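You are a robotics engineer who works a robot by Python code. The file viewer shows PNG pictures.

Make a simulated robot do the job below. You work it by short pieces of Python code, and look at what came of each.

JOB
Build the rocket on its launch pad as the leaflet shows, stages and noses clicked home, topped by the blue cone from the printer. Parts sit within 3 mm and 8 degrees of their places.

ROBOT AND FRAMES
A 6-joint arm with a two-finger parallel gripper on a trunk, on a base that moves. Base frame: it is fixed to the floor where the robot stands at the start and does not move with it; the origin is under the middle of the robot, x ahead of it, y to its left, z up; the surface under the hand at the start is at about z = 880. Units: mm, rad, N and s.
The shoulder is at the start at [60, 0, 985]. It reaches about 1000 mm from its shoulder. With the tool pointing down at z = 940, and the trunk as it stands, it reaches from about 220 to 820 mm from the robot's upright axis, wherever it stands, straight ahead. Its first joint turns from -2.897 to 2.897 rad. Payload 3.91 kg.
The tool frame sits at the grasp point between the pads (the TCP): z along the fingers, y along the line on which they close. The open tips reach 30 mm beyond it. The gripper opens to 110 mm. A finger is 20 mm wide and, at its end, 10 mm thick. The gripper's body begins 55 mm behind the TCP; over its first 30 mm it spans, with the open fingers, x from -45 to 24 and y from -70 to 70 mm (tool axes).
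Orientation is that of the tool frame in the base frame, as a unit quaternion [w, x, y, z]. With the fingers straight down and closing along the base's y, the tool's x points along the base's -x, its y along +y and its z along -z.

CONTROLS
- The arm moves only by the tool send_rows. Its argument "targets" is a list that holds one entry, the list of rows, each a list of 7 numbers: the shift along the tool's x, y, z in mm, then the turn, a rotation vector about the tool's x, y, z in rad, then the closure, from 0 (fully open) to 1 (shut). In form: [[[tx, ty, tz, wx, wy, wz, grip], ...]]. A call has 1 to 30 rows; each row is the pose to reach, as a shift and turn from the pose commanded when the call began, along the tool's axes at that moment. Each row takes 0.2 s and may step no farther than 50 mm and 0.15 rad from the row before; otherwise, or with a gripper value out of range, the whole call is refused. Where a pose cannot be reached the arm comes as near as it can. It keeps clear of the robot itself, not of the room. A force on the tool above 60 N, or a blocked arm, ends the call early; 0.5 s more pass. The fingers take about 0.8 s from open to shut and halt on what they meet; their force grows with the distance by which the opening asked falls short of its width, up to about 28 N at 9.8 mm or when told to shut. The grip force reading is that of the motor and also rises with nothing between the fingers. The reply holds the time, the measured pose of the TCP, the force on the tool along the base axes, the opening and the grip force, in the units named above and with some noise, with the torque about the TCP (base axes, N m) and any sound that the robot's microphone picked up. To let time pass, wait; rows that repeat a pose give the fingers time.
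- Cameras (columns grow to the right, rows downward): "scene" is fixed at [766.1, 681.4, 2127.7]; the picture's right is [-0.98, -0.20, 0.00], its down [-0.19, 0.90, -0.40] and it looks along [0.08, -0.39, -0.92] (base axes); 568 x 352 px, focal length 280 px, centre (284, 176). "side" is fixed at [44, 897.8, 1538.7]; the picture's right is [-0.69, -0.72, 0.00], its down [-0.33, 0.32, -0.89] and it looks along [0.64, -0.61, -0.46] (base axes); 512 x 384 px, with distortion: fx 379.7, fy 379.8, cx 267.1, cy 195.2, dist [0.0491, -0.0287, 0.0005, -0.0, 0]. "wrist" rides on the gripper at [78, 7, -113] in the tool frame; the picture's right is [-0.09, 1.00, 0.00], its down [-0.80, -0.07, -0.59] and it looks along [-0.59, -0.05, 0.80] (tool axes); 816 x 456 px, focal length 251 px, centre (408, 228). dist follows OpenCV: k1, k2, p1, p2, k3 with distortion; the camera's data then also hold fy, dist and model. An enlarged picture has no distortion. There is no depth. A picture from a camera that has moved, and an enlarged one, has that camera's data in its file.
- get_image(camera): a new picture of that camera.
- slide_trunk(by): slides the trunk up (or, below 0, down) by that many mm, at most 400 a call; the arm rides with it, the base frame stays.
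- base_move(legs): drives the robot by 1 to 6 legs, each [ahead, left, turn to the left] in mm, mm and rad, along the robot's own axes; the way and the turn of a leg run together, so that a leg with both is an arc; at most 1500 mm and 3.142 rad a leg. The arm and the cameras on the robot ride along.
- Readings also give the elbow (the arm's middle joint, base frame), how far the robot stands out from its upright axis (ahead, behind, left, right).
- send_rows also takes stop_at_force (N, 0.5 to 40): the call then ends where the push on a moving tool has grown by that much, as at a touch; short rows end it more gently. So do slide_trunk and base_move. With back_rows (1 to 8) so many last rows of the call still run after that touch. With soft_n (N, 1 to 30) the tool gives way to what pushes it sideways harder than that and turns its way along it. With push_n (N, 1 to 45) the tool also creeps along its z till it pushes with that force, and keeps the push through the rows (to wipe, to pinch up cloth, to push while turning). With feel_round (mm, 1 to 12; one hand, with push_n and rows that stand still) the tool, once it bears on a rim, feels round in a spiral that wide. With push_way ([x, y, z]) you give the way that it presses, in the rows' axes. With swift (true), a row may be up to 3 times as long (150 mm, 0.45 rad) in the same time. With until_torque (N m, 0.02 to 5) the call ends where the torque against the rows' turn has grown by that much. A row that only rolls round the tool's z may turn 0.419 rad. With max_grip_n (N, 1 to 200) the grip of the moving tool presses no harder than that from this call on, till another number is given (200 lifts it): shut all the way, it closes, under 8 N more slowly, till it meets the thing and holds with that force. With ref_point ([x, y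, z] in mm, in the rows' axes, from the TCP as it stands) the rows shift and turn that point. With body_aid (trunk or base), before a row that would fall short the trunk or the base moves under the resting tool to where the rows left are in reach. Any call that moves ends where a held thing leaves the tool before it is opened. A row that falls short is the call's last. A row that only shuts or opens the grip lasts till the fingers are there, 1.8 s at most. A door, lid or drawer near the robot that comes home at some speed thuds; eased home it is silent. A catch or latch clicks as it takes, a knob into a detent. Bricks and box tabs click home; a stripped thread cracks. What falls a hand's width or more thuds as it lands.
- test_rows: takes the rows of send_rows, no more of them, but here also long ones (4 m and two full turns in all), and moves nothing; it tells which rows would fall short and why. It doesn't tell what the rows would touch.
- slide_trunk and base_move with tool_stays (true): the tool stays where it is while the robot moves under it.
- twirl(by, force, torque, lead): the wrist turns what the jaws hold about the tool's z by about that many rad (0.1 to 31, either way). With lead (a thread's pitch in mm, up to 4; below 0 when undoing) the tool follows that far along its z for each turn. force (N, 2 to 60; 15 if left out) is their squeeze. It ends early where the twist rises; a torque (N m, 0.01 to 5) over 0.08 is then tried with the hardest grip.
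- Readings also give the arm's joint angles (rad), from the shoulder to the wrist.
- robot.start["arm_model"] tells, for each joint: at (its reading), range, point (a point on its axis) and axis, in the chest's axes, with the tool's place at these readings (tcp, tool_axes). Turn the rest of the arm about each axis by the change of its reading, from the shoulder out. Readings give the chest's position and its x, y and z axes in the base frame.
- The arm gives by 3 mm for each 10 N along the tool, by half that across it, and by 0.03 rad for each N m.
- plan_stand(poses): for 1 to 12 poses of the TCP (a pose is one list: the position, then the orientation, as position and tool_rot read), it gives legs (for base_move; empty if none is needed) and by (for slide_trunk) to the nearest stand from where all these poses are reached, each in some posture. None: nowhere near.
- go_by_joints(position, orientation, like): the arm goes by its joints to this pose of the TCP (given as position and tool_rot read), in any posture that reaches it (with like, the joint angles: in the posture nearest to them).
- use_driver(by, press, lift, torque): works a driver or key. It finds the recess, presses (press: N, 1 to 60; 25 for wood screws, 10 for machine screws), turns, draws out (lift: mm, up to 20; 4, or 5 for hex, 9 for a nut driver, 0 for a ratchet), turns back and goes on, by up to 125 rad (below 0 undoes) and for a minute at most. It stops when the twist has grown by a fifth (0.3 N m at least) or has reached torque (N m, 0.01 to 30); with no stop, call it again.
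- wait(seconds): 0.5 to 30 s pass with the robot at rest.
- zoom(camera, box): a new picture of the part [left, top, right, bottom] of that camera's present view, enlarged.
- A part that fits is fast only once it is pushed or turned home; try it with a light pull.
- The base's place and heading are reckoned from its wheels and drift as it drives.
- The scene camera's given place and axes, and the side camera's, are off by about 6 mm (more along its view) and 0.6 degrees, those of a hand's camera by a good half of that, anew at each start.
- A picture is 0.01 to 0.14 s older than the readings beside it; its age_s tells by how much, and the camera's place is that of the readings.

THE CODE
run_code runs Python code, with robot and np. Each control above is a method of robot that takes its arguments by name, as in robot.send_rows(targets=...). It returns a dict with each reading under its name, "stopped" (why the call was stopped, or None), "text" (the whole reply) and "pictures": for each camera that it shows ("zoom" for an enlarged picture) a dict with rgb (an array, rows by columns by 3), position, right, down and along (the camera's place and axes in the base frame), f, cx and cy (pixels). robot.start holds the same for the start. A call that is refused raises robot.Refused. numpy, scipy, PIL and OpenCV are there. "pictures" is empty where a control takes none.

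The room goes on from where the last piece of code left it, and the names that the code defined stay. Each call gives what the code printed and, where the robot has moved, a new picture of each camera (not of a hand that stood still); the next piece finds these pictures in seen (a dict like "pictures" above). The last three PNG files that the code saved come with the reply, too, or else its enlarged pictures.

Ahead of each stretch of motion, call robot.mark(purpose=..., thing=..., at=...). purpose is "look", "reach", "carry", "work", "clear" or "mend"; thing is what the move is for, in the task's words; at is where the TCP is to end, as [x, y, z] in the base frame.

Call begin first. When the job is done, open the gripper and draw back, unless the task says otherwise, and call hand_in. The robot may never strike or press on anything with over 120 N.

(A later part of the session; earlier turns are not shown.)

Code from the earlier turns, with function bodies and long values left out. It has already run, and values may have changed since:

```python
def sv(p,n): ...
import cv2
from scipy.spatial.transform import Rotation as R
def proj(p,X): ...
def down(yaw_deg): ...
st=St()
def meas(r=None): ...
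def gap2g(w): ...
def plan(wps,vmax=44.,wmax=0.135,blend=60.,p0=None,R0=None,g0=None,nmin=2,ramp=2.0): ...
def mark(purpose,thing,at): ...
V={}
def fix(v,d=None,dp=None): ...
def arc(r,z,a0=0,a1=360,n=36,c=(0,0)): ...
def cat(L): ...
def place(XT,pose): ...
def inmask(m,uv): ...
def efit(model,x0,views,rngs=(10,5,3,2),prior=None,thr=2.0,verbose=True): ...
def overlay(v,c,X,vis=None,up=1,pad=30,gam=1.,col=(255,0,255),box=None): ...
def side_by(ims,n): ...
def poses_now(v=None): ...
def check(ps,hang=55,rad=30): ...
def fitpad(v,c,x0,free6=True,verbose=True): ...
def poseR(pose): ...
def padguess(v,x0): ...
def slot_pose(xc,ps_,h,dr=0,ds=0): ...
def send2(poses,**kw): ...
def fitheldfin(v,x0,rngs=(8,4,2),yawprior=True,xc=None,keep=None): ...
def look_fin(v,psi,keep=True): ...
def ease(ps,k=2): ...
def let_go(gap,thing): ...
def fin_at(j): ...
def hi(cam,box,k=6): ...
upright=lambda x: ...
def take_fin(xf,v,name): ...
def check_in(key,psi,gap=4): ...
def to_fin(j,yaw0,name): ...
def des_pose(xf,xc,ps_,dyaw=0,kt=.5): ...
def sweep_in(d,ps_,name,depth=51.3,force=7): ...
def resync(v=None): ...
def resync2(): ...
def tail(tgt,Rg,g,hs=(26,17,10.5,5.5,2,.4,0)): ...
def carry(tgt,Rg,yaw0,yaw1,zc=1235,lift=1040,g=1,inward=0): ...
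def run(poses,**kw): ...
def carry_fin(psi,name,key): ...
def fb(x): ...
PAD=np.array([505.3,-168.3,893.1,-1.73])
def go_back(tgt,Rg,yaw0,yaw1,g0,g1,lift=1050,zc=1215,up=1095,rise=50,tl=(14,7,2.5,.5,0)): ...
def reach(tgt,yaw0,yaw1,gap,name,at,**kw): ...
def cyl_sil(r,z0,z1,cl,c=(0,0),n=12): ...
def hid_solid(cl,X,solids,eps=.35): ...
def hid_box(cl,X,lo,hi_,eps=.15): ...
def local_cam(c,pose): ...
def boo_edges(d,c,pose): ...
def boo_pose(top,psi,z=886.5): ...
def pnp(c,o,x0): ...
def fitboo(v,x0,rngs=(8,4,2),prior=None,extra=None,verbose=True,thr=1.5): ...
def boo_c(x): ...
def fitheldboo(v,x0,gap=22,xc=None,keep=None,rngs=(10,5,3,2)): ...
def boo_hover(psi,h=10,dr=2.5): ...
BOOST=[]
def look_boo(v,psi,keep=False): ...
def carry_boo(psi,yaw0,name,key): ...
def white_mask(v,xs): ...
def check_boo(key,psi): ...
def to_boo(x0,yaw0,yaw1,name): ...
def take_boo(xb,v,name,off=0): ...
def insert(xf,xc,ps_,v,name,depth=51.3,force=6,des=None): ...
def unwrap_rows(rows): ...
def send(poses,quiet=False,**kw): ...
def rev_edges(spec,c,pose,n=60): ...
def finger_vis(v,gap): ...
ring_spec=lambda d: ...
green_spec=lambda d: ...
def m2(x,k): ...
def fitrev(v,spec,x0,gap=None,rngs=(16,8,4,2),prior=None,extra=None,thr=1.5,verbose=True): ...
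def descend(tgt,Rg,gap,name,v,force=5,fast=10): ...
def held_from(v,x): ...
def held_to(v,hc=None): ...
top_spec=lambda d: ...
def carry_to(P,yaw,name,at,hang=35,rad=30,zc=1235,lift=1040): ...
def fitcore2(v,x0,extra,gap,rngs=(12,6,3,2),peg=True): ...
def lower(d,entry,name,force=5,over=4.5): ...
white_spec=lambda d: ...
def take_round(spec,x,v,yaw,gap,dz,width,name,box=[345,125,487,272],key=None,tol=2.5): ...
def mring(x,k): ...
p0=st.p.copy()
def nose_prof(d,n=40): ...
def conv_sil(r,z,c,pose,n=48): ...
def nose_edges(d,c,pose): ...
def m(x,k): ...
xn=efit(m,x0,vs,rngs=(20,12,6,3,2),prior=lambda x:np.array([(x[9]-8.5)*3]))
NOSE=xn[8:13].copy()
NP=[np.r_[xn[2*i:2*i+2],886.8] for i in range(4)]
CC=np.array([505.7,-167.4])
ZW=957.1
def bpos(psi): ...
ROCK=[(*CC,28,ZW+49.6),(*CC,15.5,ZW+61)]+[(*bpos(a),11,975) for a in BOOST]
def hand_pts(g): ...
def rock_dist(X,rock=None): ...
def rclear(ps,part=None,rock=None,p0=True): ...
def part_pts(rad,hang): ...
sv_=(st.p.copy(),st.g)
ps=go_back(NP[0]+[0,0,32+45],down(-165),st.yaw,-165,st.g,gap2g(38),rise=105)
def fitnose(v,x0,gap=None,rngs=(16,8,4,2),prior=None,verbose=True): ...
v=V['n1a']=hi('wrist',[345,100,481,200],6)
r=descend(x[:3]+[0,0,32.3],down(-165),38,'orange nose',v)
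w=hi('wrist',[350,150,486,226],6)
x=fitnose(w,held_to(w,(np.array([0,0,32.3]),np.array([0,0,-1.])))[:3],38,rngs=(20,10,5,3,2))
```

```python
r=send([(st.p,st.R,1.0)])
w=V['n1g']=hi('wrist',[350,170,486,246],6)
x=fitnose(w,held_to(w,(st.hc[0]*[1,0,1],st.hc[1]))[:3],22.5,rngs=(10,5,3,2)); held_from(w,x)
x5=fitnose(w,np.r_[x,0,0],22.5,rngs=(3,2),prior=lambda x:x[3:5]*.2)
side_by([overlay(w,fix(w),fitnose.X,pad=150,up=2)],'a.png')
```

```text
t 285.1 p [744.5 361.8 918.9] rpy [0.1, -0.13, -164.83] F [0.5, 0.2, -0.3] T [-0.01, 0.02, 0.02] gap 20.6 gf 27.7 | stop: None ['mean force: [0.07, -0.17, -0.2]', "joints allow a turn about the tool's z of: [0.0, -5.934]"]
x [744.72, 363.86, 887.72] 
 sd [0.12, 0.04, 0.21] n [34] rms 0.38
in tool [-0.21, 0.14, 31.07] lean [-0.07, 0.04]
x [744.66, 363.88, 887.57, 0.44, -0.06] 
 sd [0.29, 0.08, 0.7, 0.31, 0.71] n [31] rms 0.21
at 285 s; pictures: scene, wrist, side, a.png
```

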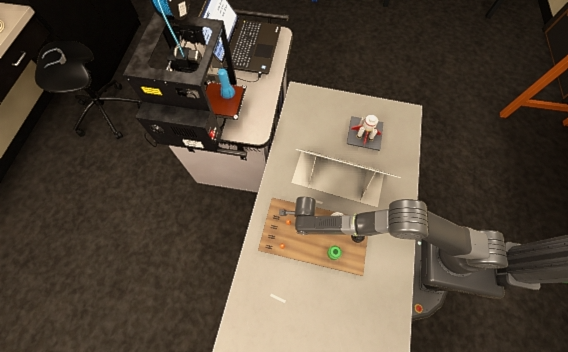

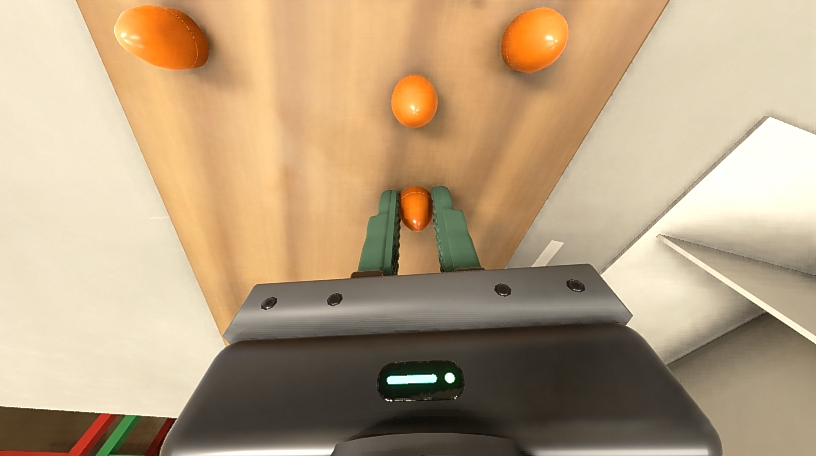

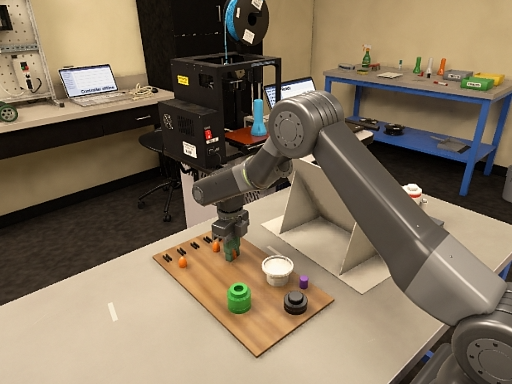

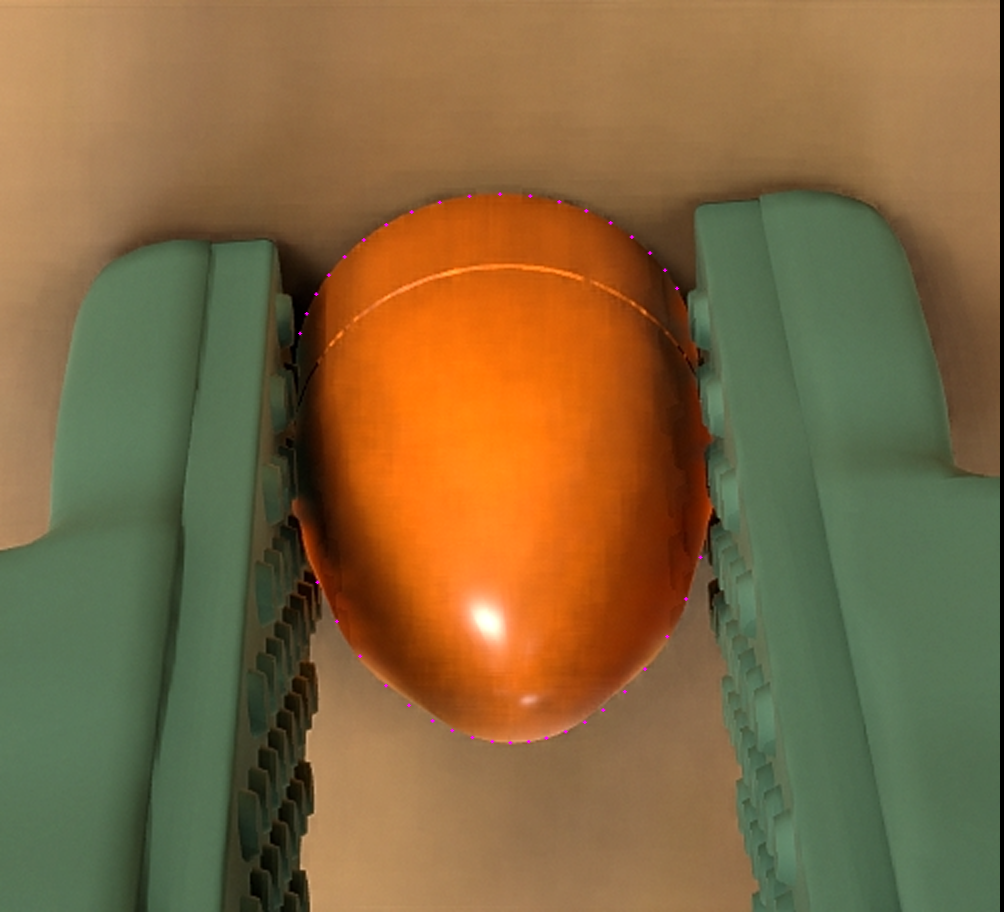

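```python
def carry_to(P,yaw,name,at,hang=35,rad=30,zc=1235,lift=1040,minclear=2.5,topadd=95,dry=False):
    resync2(); Rg=down(yaw); tgt=np.array(P,float)-Rg.apply(st.hc[0]); zc=max(zc,tgt[2]+45)
    p=st.p; f=lambda s:down(st.yaw+(yaw-st.yaw)*s)
    a=np.array([p[0]+(600-p[0])*.6,min(p[1]-40,270),zc]); b=np.array([tgt[0]+(600-tgt[0])*.3,40,zc])
    top=min(max(tgt[2]+topadd,1120),zc)
    ps=plan([([p[0],p[1],p[2]+30],st.R,1),([p[0],p[1],lift],st.R,1),(a,f(.33),1),(b,f(.66),1),([tgt[0],tgt[1],top],f(.99),1),(tgt+[0,0,37],Rg,1)],blend=min(100,2*(top-tgt[2])),wmax=.145)+tail(tgt,Rg,1)
    o=check(ps,hang=hang,rad=rad); rc=rclear(ps,part_pts(rad,st.hc[0][2])); print(tgt,rc[-13:])
    if dry: return ps
    assert o[:,0].max()<1 and o[:,1].min()>20 and o[:,3].max()<.3 and rc.min()>minclear and abs(o[:,6]).max()<2.99
    mark('carry',name,at); r=run(ps); poses_now(); st.yaw=yaw; return r
ZB=966.5
def out(psi): return np.array([np.cos(np.radians(psi)),np.sin(np.radians(psi))])
psi=-46.73
carry_to(np.r_[bpos(psi)+2.5*out(psi),ZB+28],-216,'orange nose',np.r_[bpos(psi),ZB+31],hang=32,rad=11,zc=1215,topadd=110)
v=V['n1e']=hi('wrist',[335,110,495,275],6); sv(v,'a.png')
```

```text
rows 30 ikerr 18.1 hand-leaflet 38 arm-leaflet 104 maxdq 0.14 q4min 0.38 q6max 1.65 q7 2.92..3.00
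[ 536.5 -199.8 1025.6] [132.1 109.1  90.6  58.4  30.1  22.6  14.9   7.5   5.7   5.7   5.7   5.7
   5.7]
Traceback (most recent call last):
  File "code104", line 14, in <module>
    carry_to(np.r_[bpos(psi)+2.5*out(psi),ZB+28],-216,'orange nose',np.r_[bpos(psi),ZB+31],hang=32,rad=11,zc=1215,topadd=110)
    ~~~~~~~~^^^^^^^^^^^^^^^^^^^^^^^^^^^^^^^^^^^^^^^^^^^^^^^^^^^^^^^^^^^^^^^^^^^^^^^^^^^^^^^^^^^^^^^^^^^^^^^^^^^^^^^^^^^^^^^^^
  File "code104", line 9, in carry_to
    assert o[:,0].max()<1 and o[:,1].min()>20 and o[:,3].max()<.3 and rc.min()>minclear and abs(o[:,6]).max()<2.99
           ^^^^^^^^^^^^^^^^^^^^^^^^^^^^^^^^^^^^^^^^^^^^^^^^^^^^^^^^^^^^^^^^^^^^^^^^^^^^^^^^^^^^^^^^^^^^^^^^^^^^^^^
AssertionError
at 285 s; pictures: none, as the robot has not moved
```

```python
def carry_to(P,yaw,name,at,hang=35,rad=30,zc=1235,lift=1040,minclear=2.5,topadd=95,dry=False,fs=(.33,.66,.99)):
    resync2(); Rg=down(yaw); tgt=np.array(P,float)-Rg.apply(st.hc[0]); zc=max(zc,tgt[2]+45)
    p=st.p; f=lambda s:down(st.yaw+(yaw-st.yaw)*s)
    a=np.array([p[0]+(600-p[0])*.6,min(p[1]-40,270),zc]); b=np.array([tgt[0]+(600-tgt[0])*.3,40,zc])
    top=min(max(tgt[2]+topadd,1120),zc)
    ps=plan([([p[0],p[1],p[2]+30],st.R,1),([p[0],p[1],lift],st.R,1),(a,f(fs[0]),1),(b,f(fs[1]),1),([tgt[0],tgt[1],top],f(fs[2]),1),(tgt+[0,0,37],Rg,1)],blend=min(100,2*(top-tgt[2])),wmax=.145)+tail(tgt,Rg,1)
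    o=check(ps,hang=hang,rad=rad); rc=rclear(ps,part_pts(rad,st.hc[0][2])); print(tgt,rc[-13:])
    if dry: return ps,o
    assert o[:,0].max()<1 and o[:,1].min()>20 and o[:,3].max()<.3 and rc.min()>minclear and abs(o[:,6]).max()<2.98
    mark('carry',name,at); r=run(ps); poses_now(); st.yaw=yaw; return r
ps,o=carry_to(np.r_[bpos(psi)+2.5*out(psi),ZB+28],-214,'orange nose',np.r_[bpos(psi),ZB+31],hang=32,rad=11,zc=1215,topadd=110,dry=True,fs=(.12,.62,.97))
print(np.round(o[:,6],2).tolist())
```

```text
rows 30 ikerr 0.0 hand-leaflet 38 arm-leaflet 104 maxdq 0.14 q4min 0.38 q6max 1.65 q7 2.87..2.95
[ 536.5 -199.8 1025.6] [132.1 109.1  90.6  58.4  30.1  22.6  14.9   7.4   5.6   5.6   5.6   5.6
   5.6]
[2.95, 2.95, 2.95, 2.94, 2.94, 2.93, 2.92, 2.91, 2.9, 2.9, 2.9, 2.89, 2.89, 2.89, 2.88, 2.87, 2.87, 2.87, 2.87, 2.88, 2.89, 2.9, 2.91, 2.91, 2.91, 2.91, 2.91, 2.91, 2.91, 2.91]
at 285 s; pictures: none, as the robot has not moved
```

```python
carry_to(np.r_[bpos(psi)+2.5*out(psi),ZB+28],-215,'orange nose',np.r_[bpos(psi),ZB+31],hang=32,rad=11,zc=1215,topadd=110,fs=(.12,.62,.97))
v=V['n1e']=hi('wrist',[335,110,495,275],6); sv(v,'a.png')
```

```text
rows 30 ikerr 0.0 hand-leaflet 38 arm-leaflet 104 maxdq 0.14 q4min 0.38 q6max 1.65 q7 2.88..2.95
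[ 536.5 -199.8 1025.6] [132.1 109.1  90.6  58.4  30.1  22.6  14.9   7.5   5.7   5.7   5.7   5.7
   5.7]
t 292.1 p [ 535.9 -202.4 1025.5] rpy [-0.01, -0.36, 144.94] F [-1.8, 0.2, -0.3] T [0.04, 0.0, 0.0] gap 20.6 gf 27.9 | stop: None ["joints allow a turn about the tool's z of: [0.0, -5.934]"]
cmd [536.45, -199.8, 1025.57] [0.0, 0.0, 145.0] | cam [536.85, -203.62, 1027.63] [-0.2, -0.37, 144.97] | tcp [ 535.9 -202.4 1025.5] [-0.01, -0.36, 144.94] | fk [ 536.6 -201.8 1027.6] [-0.06, -0.18, 144.93]
at 292 s; pictures: scene, wrist, side, a.png
```

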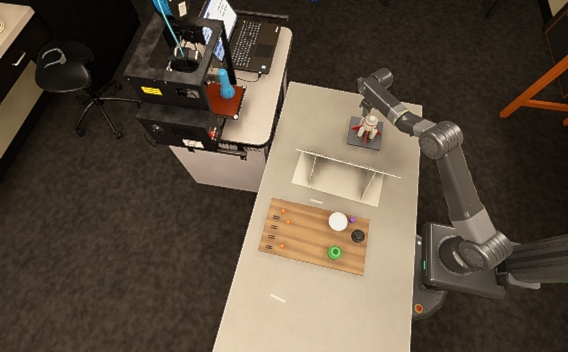

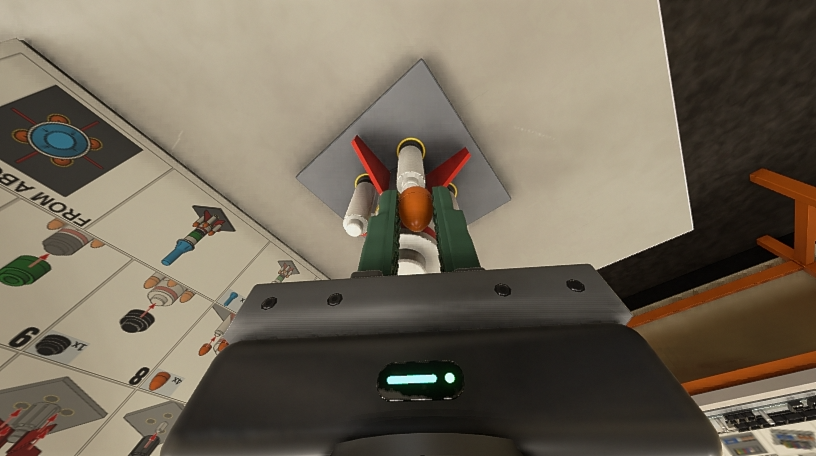

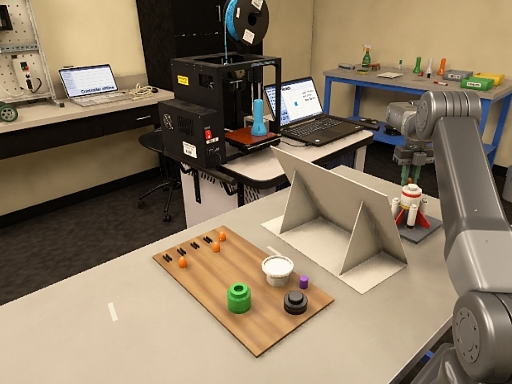

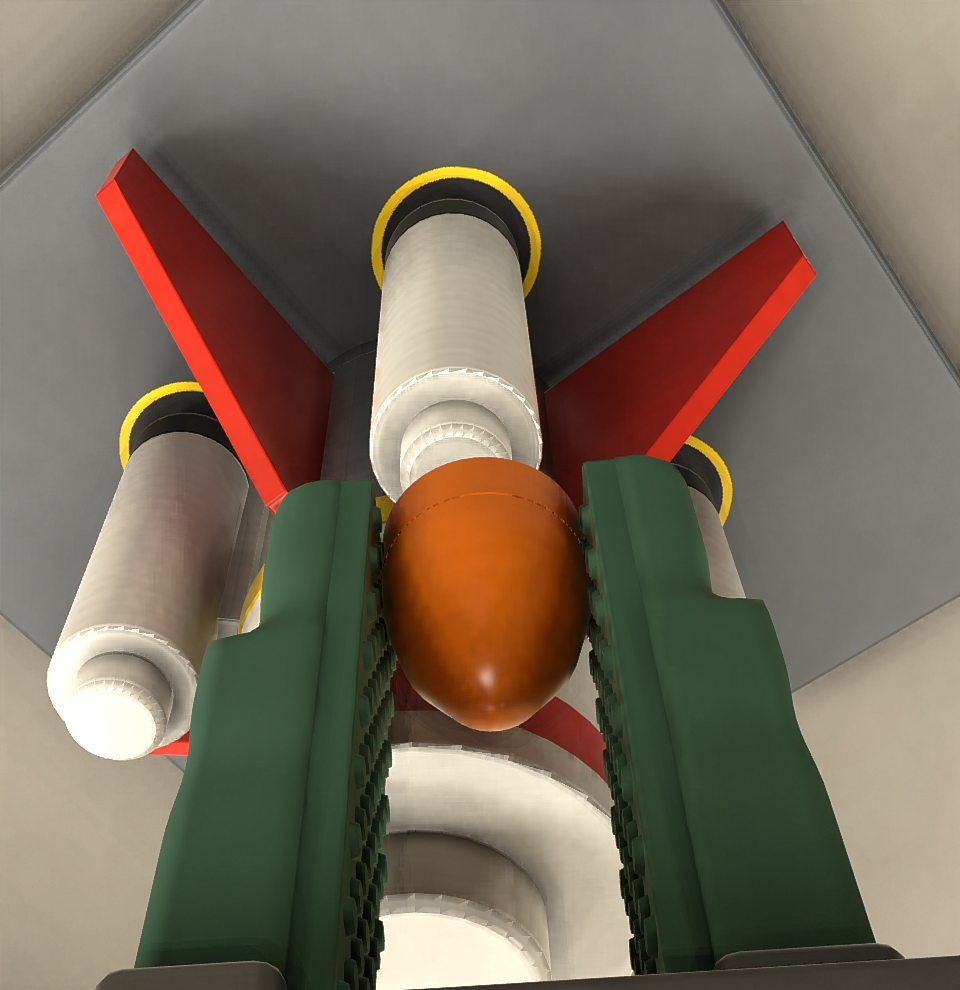

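```python
def btop_edges(d,c,pose):
    zs,zp,rp=d; cl=local_cam(c,pose); L=[cyl_sil(11,11,66,cl,n=22)]; M=[np.ones(44,bool)]
    for r,z,mode,n in [(11,7.4,'near',40),(11,67,'far',48),(7,74.3,'far',40),(rp,zs,'near',48)]:
        X,T=arc(r,z,n=n); dot=((cl[:2]-X[:,:2])*X[:,:2]).sum(1)/r/np.linalg.norm(cl[:2]-X[:,:2],axis=1)
        m=dot<0 if mode=='far' else dot>.15
        m&=~hid_solid(cl,X,[(0,0,11,-1,67.3),(0,0,7,67,74.6)],.25)
        L.append((X,T)); M.append(m)
    X,T=place(cat(L),pose); return X,T,np.concatenate(M)
BT=np.array([67.8,74.3,7.])
for k,angs in [('w4',(43.27,-46.73)),('w3',(43.27,-46.73))]:
    vv=V[k]; c=fix(vv); xp=fitpad(vv,c,padguess(vv,PAD)); ims=[]
    for a in angs:
        def m(x,kk):
            X,T,vis=btop_edges([x[5],74.3,7.],c,[x[0],x[1],x[2],0,x[3],x[4]]); return c,X,T,vis
        x=efit(m,np.r_[bpos(a),898.9,0,0,67.8],[vv],rngs=(10,6,3,2),thr=1.2,prior=lambda x:x[3:5]*1.0)
        o=m(x,0); ims.append(overlay(vv,c,o[1][o[2+1]],up=2))
    side_by(ims,k+'.png')
```

```text
pad [506.14, -167.9, 892.21, -1.72] sd [0.02, 0.01, 0.09, 0.02] n [28  2  1 28] rms 2.13
x [536.49, -138.69, 897.56, -0.78, 0.71, 69.49] 
 sd [0.05, 0.05, 0.22, 0.05, 0.07, 0.17] n [118] rms 0.3
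x [534.89, -197.8, 897.73, 0.14, 0.71, 73.64] 
 sd [0.05, 0.04, 0.2, 0.05, 0.07, 0.16] n [116] rms 0.29
pad [506.16, -168.05, 893.31, -1.8] sd [0.02, 0.01, 0.1, 0.02] n [28  4  5 27] rms 1.05
x [536.49, -138.73, 898.54, -0.3, 0.64, 69.67] 
 sd [0.06, 0.05, 0.29, 0.06, 0.07, 0.22] n [117] rms 0.28
x [535.2, -197.61, 900.4, 1.0, 0.12, 66.69] 
 sd [0.07, 0.05, 0.34, 0.07, 0.08, 0.0] n [75] rms 0.4
at 292 s; pictures: w4.png, w3.png
```

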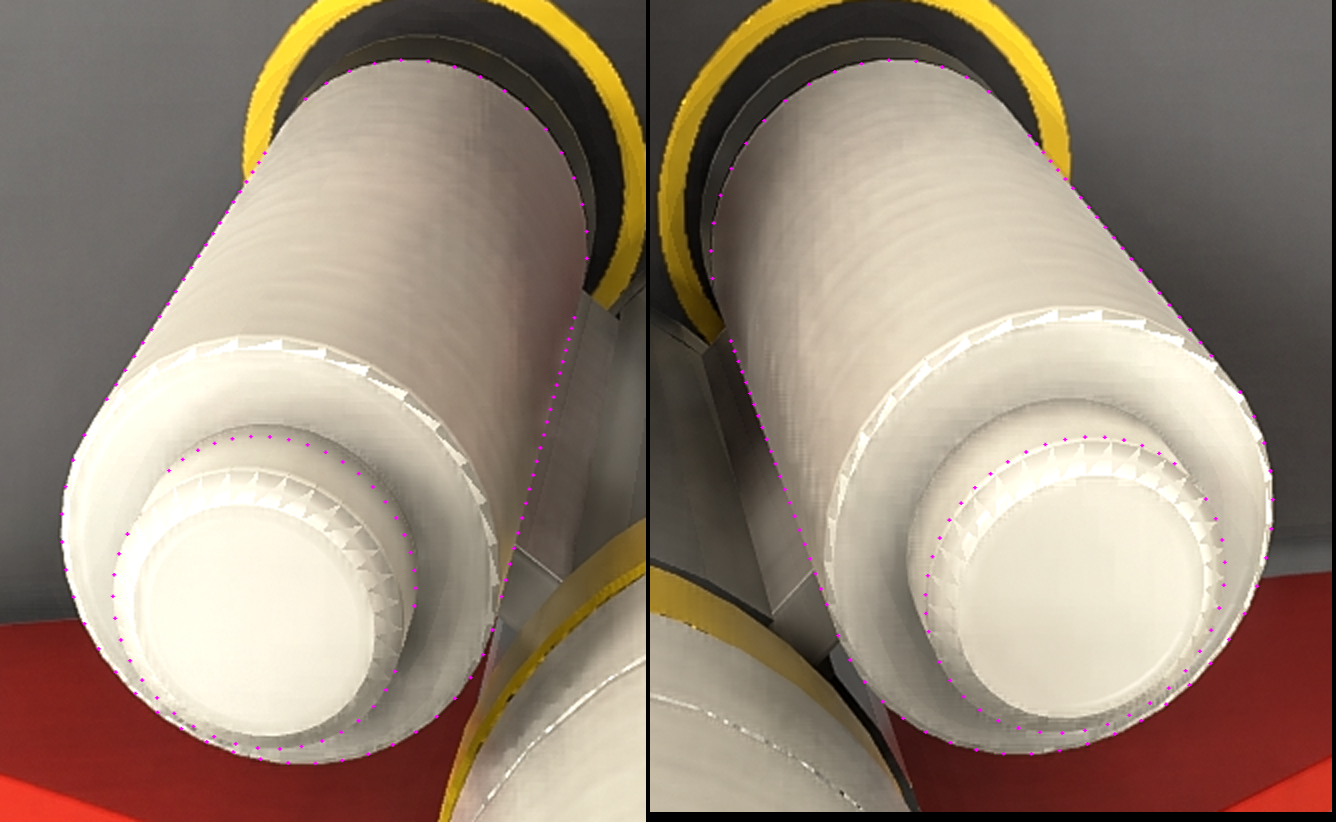

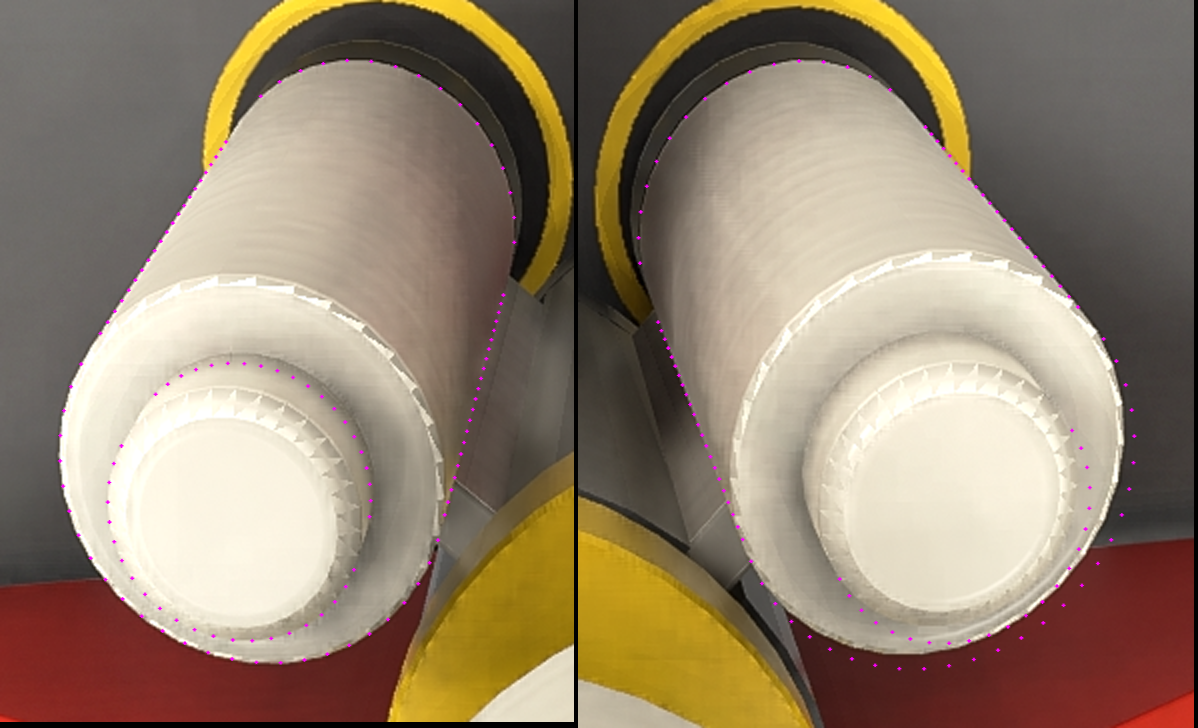

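```python
def btop_edges(c,pose,zr=67.2):
    cl=local_cam(c,pose); L=[cyl_sil(11,11,66,cl,n=22)]; M=[np.ones(44,bool)]
    for r,z,mode,n in [(11,7.4,'near',40),(11,67,'far',48),(11,zr,'near',72)]:
        X,T=arc(r,z,n=n); dot=((cl[:2]-X[:,:2])*X[:,:2]).sum(1)/r/np.linalg.norm(cl[:2]-X[:,:2],axis=1)
        m=dot<0 if mode=='far' else dot>.15
        m&=~hid_solid(cl,X,[(0,0,11,-1,67.3),(0,0,7,67,74.6)],.25)
        L.append((X,T)); M.append(m)
    X,T=place(cat(L),pose); return X,T,np.concatenate(M)
def orange_mask(v):
    h=cv2.cvtColor(np.asarray(v['rgb']),cv2.COLOR_RGB2HSV); m=((h[...,0]>=6)&(h[...,0]<=18)&(h[...,1]>150)).astype(np.uint8)
    return cv2.dilate(cv2.morphologyEx(m,cv2.MORPH_OPEN,np.ones((7,7),np.uint8)),np.ones((13,13),np.uint8))
def fit_btop(v,psi,zb,gap=22,top0=None,rngs=(14,8,4,2,2)):
    """x: top x,y, bottom z, rx, ry -> shoulder centre"""
    c=fix(v); fv=finger_vis(v,gap); om=orange_mask(v)
    def P(x):
        a=poseR([0,0,0,0,x[3],x[4]]).apply([0,0,67.8]); return [x[0]-a[0],x[1]-a[1],x[2],0,x[3],x[4]]
    def m(x,k):
        X,T,vis=btop_edges(c,P(x)); vis&=fv(c,X)&(inmask(om,proj(c,X))==0); return c,X,T,vis
    x=efit(m,np.r_[bpos(psi) if top0 is None else top0,zb,0,0],[v],rngs=rngs,thr=1.2,prior=lambda x:np.r_[x[3:5]*.7,(x[2]-zb)*5])
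    o=m(x,0); ex=place(cat([arc(7,67.8,n=24),arc(7,74.3,n=24)]),P(x))[0]
    fit_btop.X=o[1][o[3]]; fit_btop.ex=ex; return x
v=V['n1e']; xp=fitpad(v,fix(v),padguess(v,PAD))
xh=fitnose(v,held_to(v)[:3],22.5,rngs=(6,3,2)); held_from(v,xh)
xb=fit_btop(v,psi,xp[2]+5.4,top0=bpos(psi)+xp[:2]-PAD[:2]+[.5,.5])
def show_nose(v,n='a.png'):
    c=fix(v); X=np.vstack([fit_btop.X,fitnose.X]); uv=proj(c,X); box=[int(uv[:,0].min()-40),int(uv[:,1].min()-30),int(uv[:,0].max()+40),int(uv[:,1].min()+400)]
    side_by([overlay(v,c,X,up=3,box=box),overlay(v,c,fit_btop.ex,up=3,box=box,col=(0,120,255))],n)
show_nose(v); print(xh-np.r_[xb[:2],xb[2]+67.8])
```

```text
pad [505.63, -168.18, 893.61, -1.66] sd [0.03, 0.03, 0.11, 0.02] n [13  0 11 30] rms 0.17
x [536.35, -203.32, 996.18] 
 sd [0.1, 0.08, 0.21] n [35] rms 0.42
in tool [-0.37, 0.15, 31.46] lean [-0.37, -0.2]
x [535.31, -198.74, 899.1, 0.64, 0.53] 
 sd [0.07, 0.06, 0.18, 0.06, 0.06] n [93] rms 0.43
[ 1.  -4.6 29.3]
at 292 s; pictures: a.png
```

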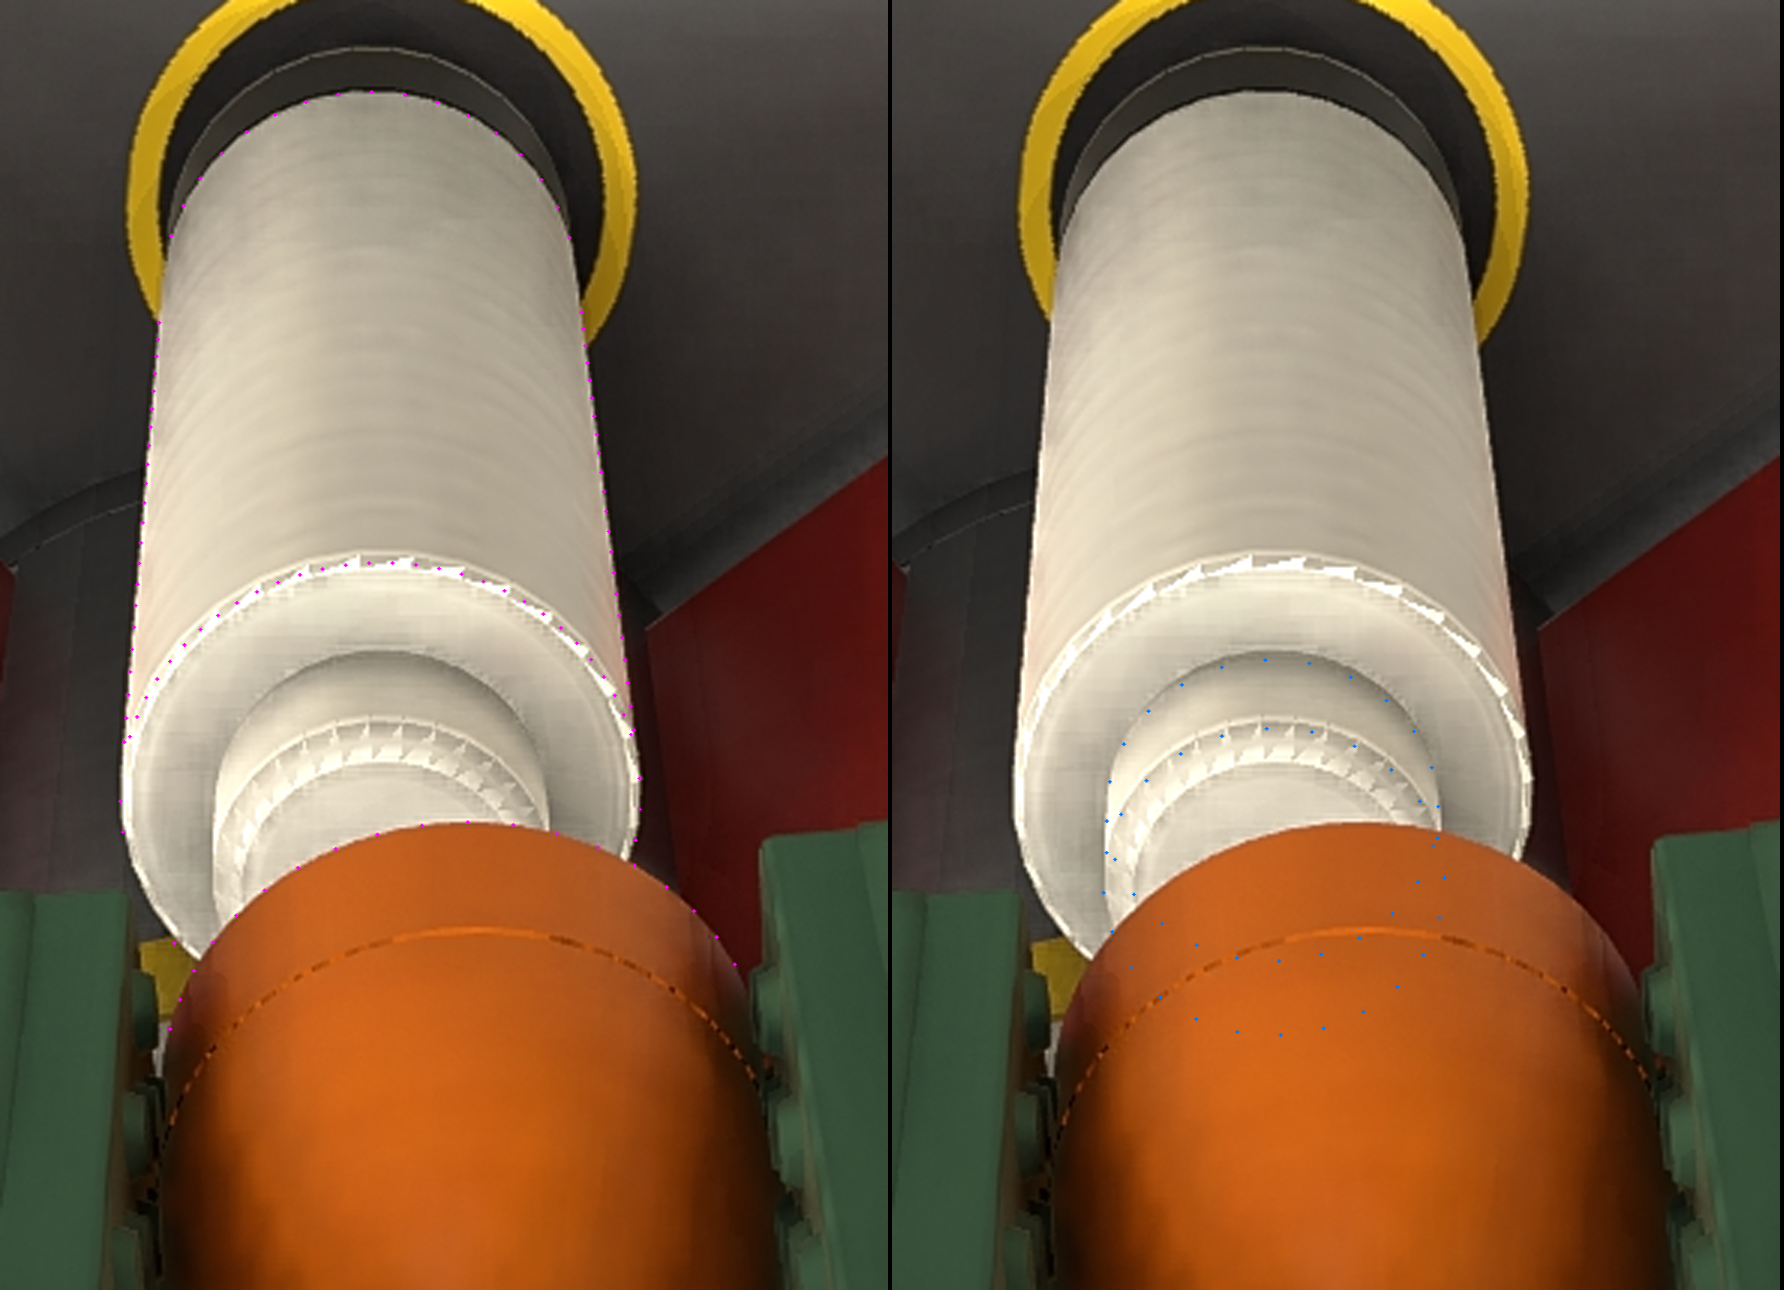

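```python
def btop_edges(c,pose):
    cl=local_cam(c,pose); L=[cyl_sil(11,11,66,cl,n=22)]; M=[np.ones(44,bool)]
    for r,z,mode,n in [(11,7.4,'near',40),(11,67,'far',48),(10.7,67.5,'near',72)]:
        X,T=arc(r,z,n=n); dot=((cl[:2]-X[:,:2])*X[:,:2]).sum(1)/r/np.linalg.norm(cl[:2]-X[:,:2],axis=1)
        m=dot<0 if mode=='far' else dot>.4 if z>60 else dot>.15
        if mode=='far': m&=~hid_solid(cl,X,[(0,0,11,-1,67.3),(0,0,7,67,74.6)],.25)
        L.append((X,T)); M.append(m)
    X,T=place(cat(L),pose); return X,T,np.concatenate(M)
def nose_offset(v,psi,n='a.png'):
    xp=fitpad(v,fix(v),padguess(v,PAD))
    xh=fitnose(v,held_to(v)[:3],22.5,rngs=(6,3,2),verbose=False); held_from(v,xh)
    xb=fit_btop(v,psi,xp[2]+5.4,top0=bpos(psi)+xp[:2]-PAD[:2]+.5*out(psi)+[.3,0]); show_nose(v,n)
    d=xh-np.r_[xb[:2],xb[2]+67.8]; print('offset',np.round(d,2).tolist()); return d
d=nose_offset(V['n1e'],psi)
def approach(d,h,name):
    p0=st.p.copy(); e=-np.array([d[0],d[1],0]); H=d[2]-h
    ps=[(p0+e*s-[0,0,H*f],st.R,1) for s,f in zip([.3,.7,.95,1,1],[.12,.4,.72,.93,1])]
    mark('carry',name,meas()[0]+e-[0,0,d[2]]); return send2(ps,stop_at_force=4)
approach(d,15,'orange nose')
v=V['n1f']=hi('wrist',[335,110,495,255],6); d=nose_offset(v,psi)
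```

```text
pad [505.63, -168.18, 893.61, -1.66] sd [0.03, 0.03, 0.11, 0.02] n [13  0 11 30] rms 0.17
in tool [-0.37, 0.15, 31.46] lean [-0.37, -0.2]
x [535.58, -198.98, 899.02, 0.9, 0.82] 
 sd [0.07, 0.06, 0.18, 0.06, 0.06] n [89] rms 0.39
offset [0.77, -4.34, 29.35]
t 293.5 p [ 535.7 -196.5 1013.2] rpy [-0.01, -0.36, 144.94] F [0.2, -0.3, -0.1] T [-0.01, 0.01, -0.02] gap 20.6 gf 28.3 | stop: None ["joints allow a turn about the tool's z of: [0.0, -5.934]"]
pad [505.17, -167.19, 893.81, -1.92] sd [0.03, 0.02, 0.1, 0.02] n [13  0 10 31] rms 0.28
in tool [-0.44, 0.13, 31.6] lean [-0.47, -0.15]
x [534.9, -197.96, 899.23, 0.72, 0.69] 
 sd [0.07, 0.06, 0.18, 0.06, 0.06] n [85] rms 0.23
offset [1.17, 1.49, 14.93]
at 294 s; pictures: scene, wrist, side, a.png
```

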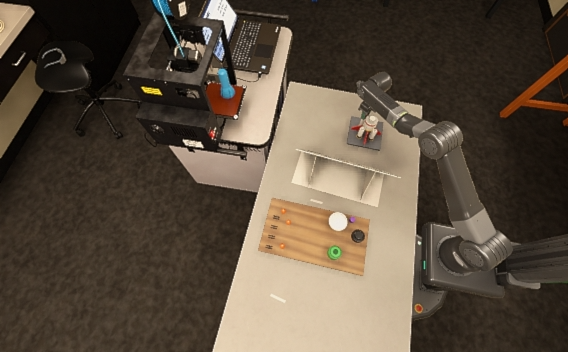

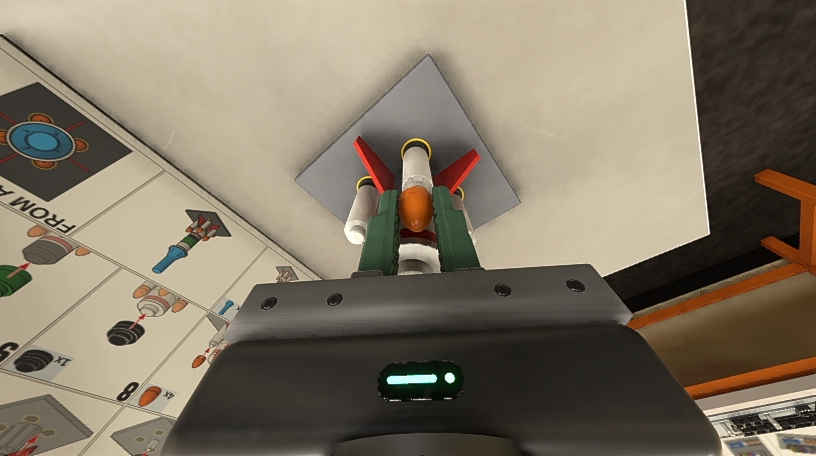

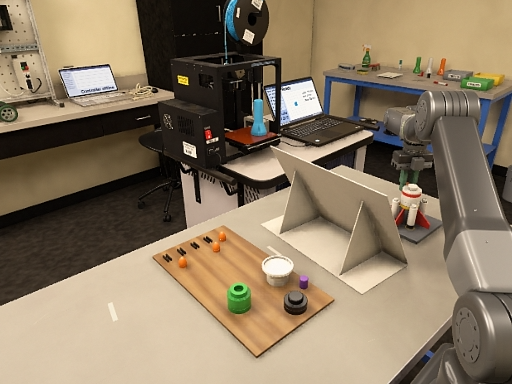

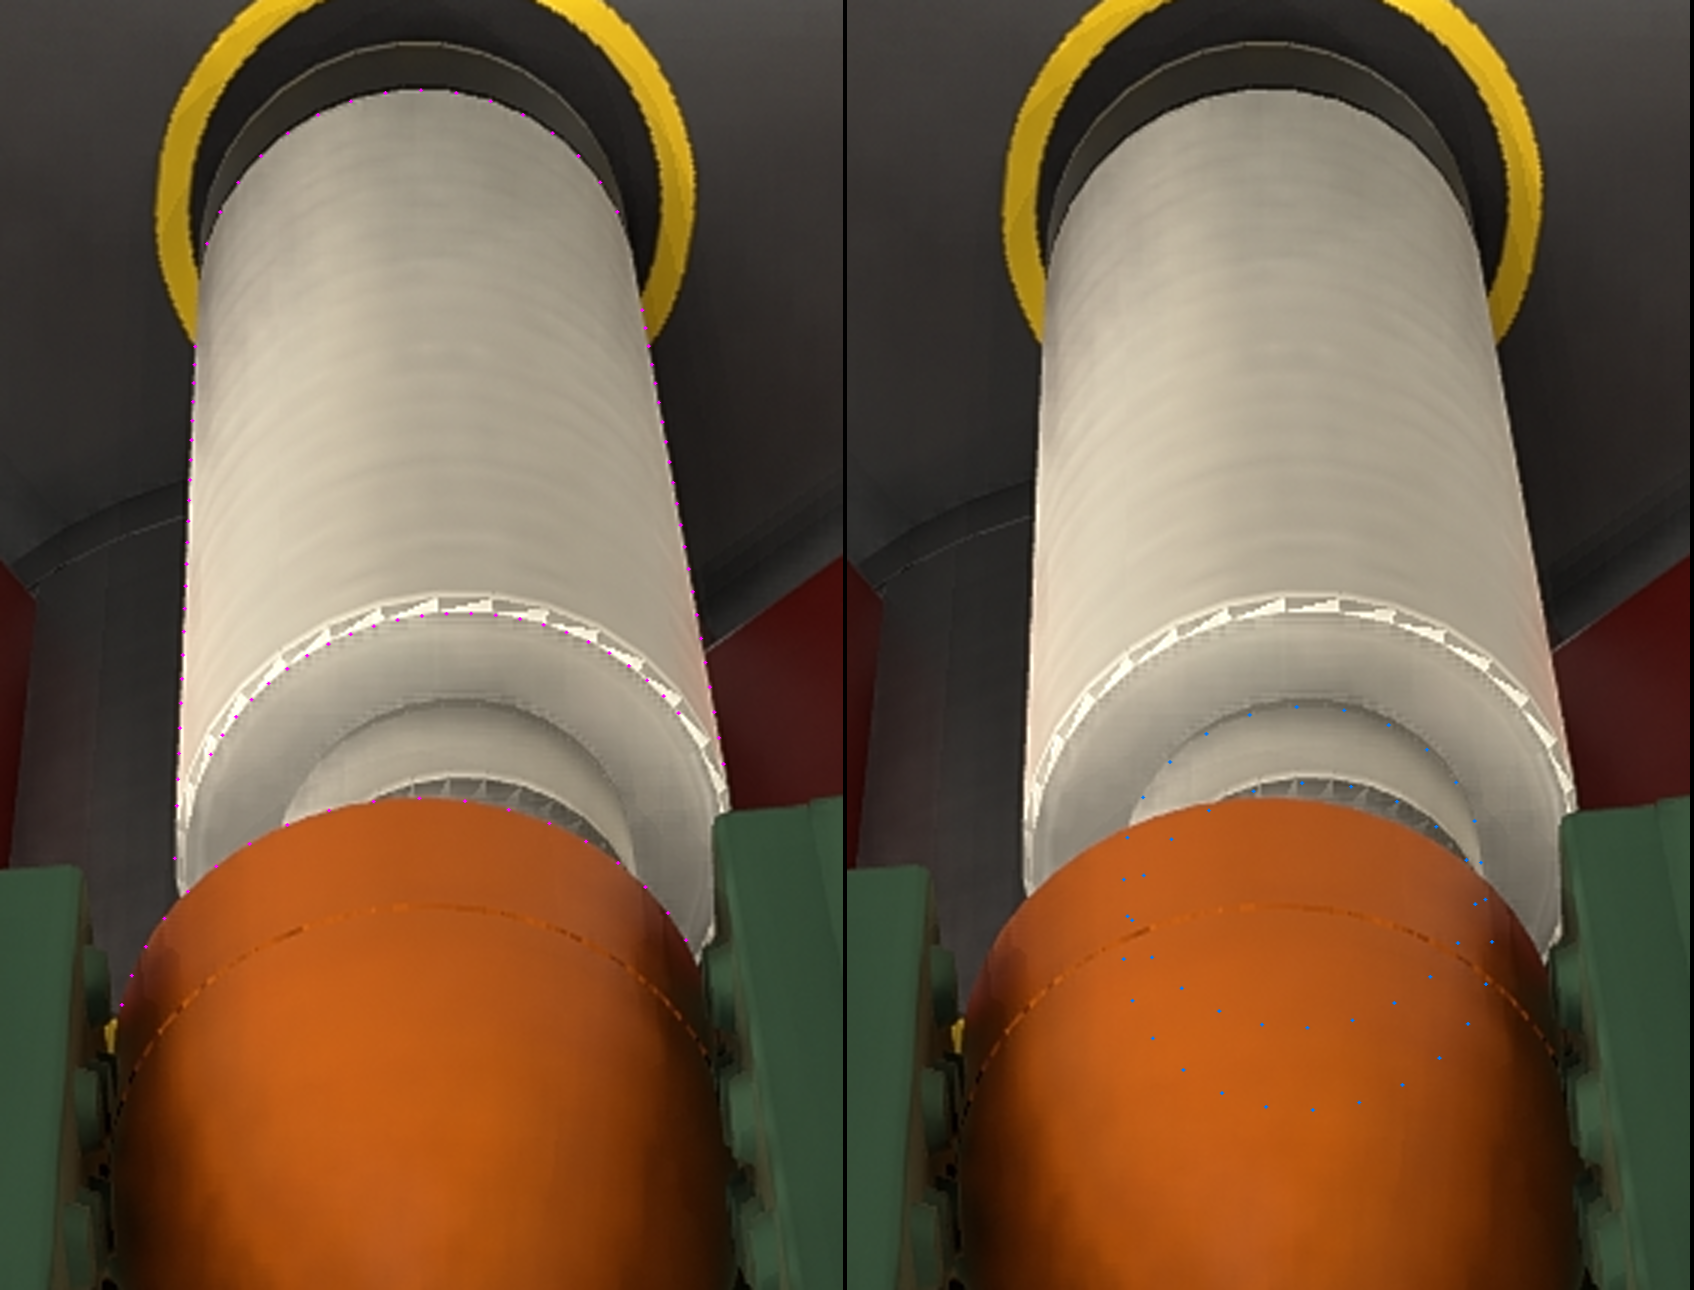

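```python
d[:2]-=.15*np.array([.82,-.57])
hrem=lower(d,8.3,'orange nose',force=8,over=6)
v=V['n1h']=hi('wrist',[335,110,495,255],6); d2=nose_offset(v,psi)
```

```text
t 296.5 p [ 534.3 -197.6  996.9] rpy [0.07, -0.22, 144.94] F [-0.1, -0.4, 1.5] T [-0.11, -0.03, 0.01] gap 20.6 gf 28.0 | stop: stopped in row 13: the force on the tool changed by as much as was asked; the commanded pose now lies on the row's line, as far along as the tool got ["joints allow a turn about the tool's z of: [0.0, -5.934]", 'heard: snap', "stopped in row 13: the force on the tool changed by as much as was asked; the commanded pose now lies on the row's line, as far along as the tool got"]
went down 16.3 of 14.9
pad [505.61, -167.31, 893.85, -1.72] sd [0.03, 0.02, 0.09, 0.02] n [13  0  9 30] rms 0.18
in tool [-0.85, 0.09, 32.3] lean [-0.27, 0.02]
x [535.55, -197.83, 899.25, 0.64, 0.49] 
 sd [0.27, 0.22, 0.19, 0.25, 0.28] n [52] rms 0.14
offset [-0.43, 0.27, -0.98]
at 297 s; pictures: scene, wrist, side, a.png
```

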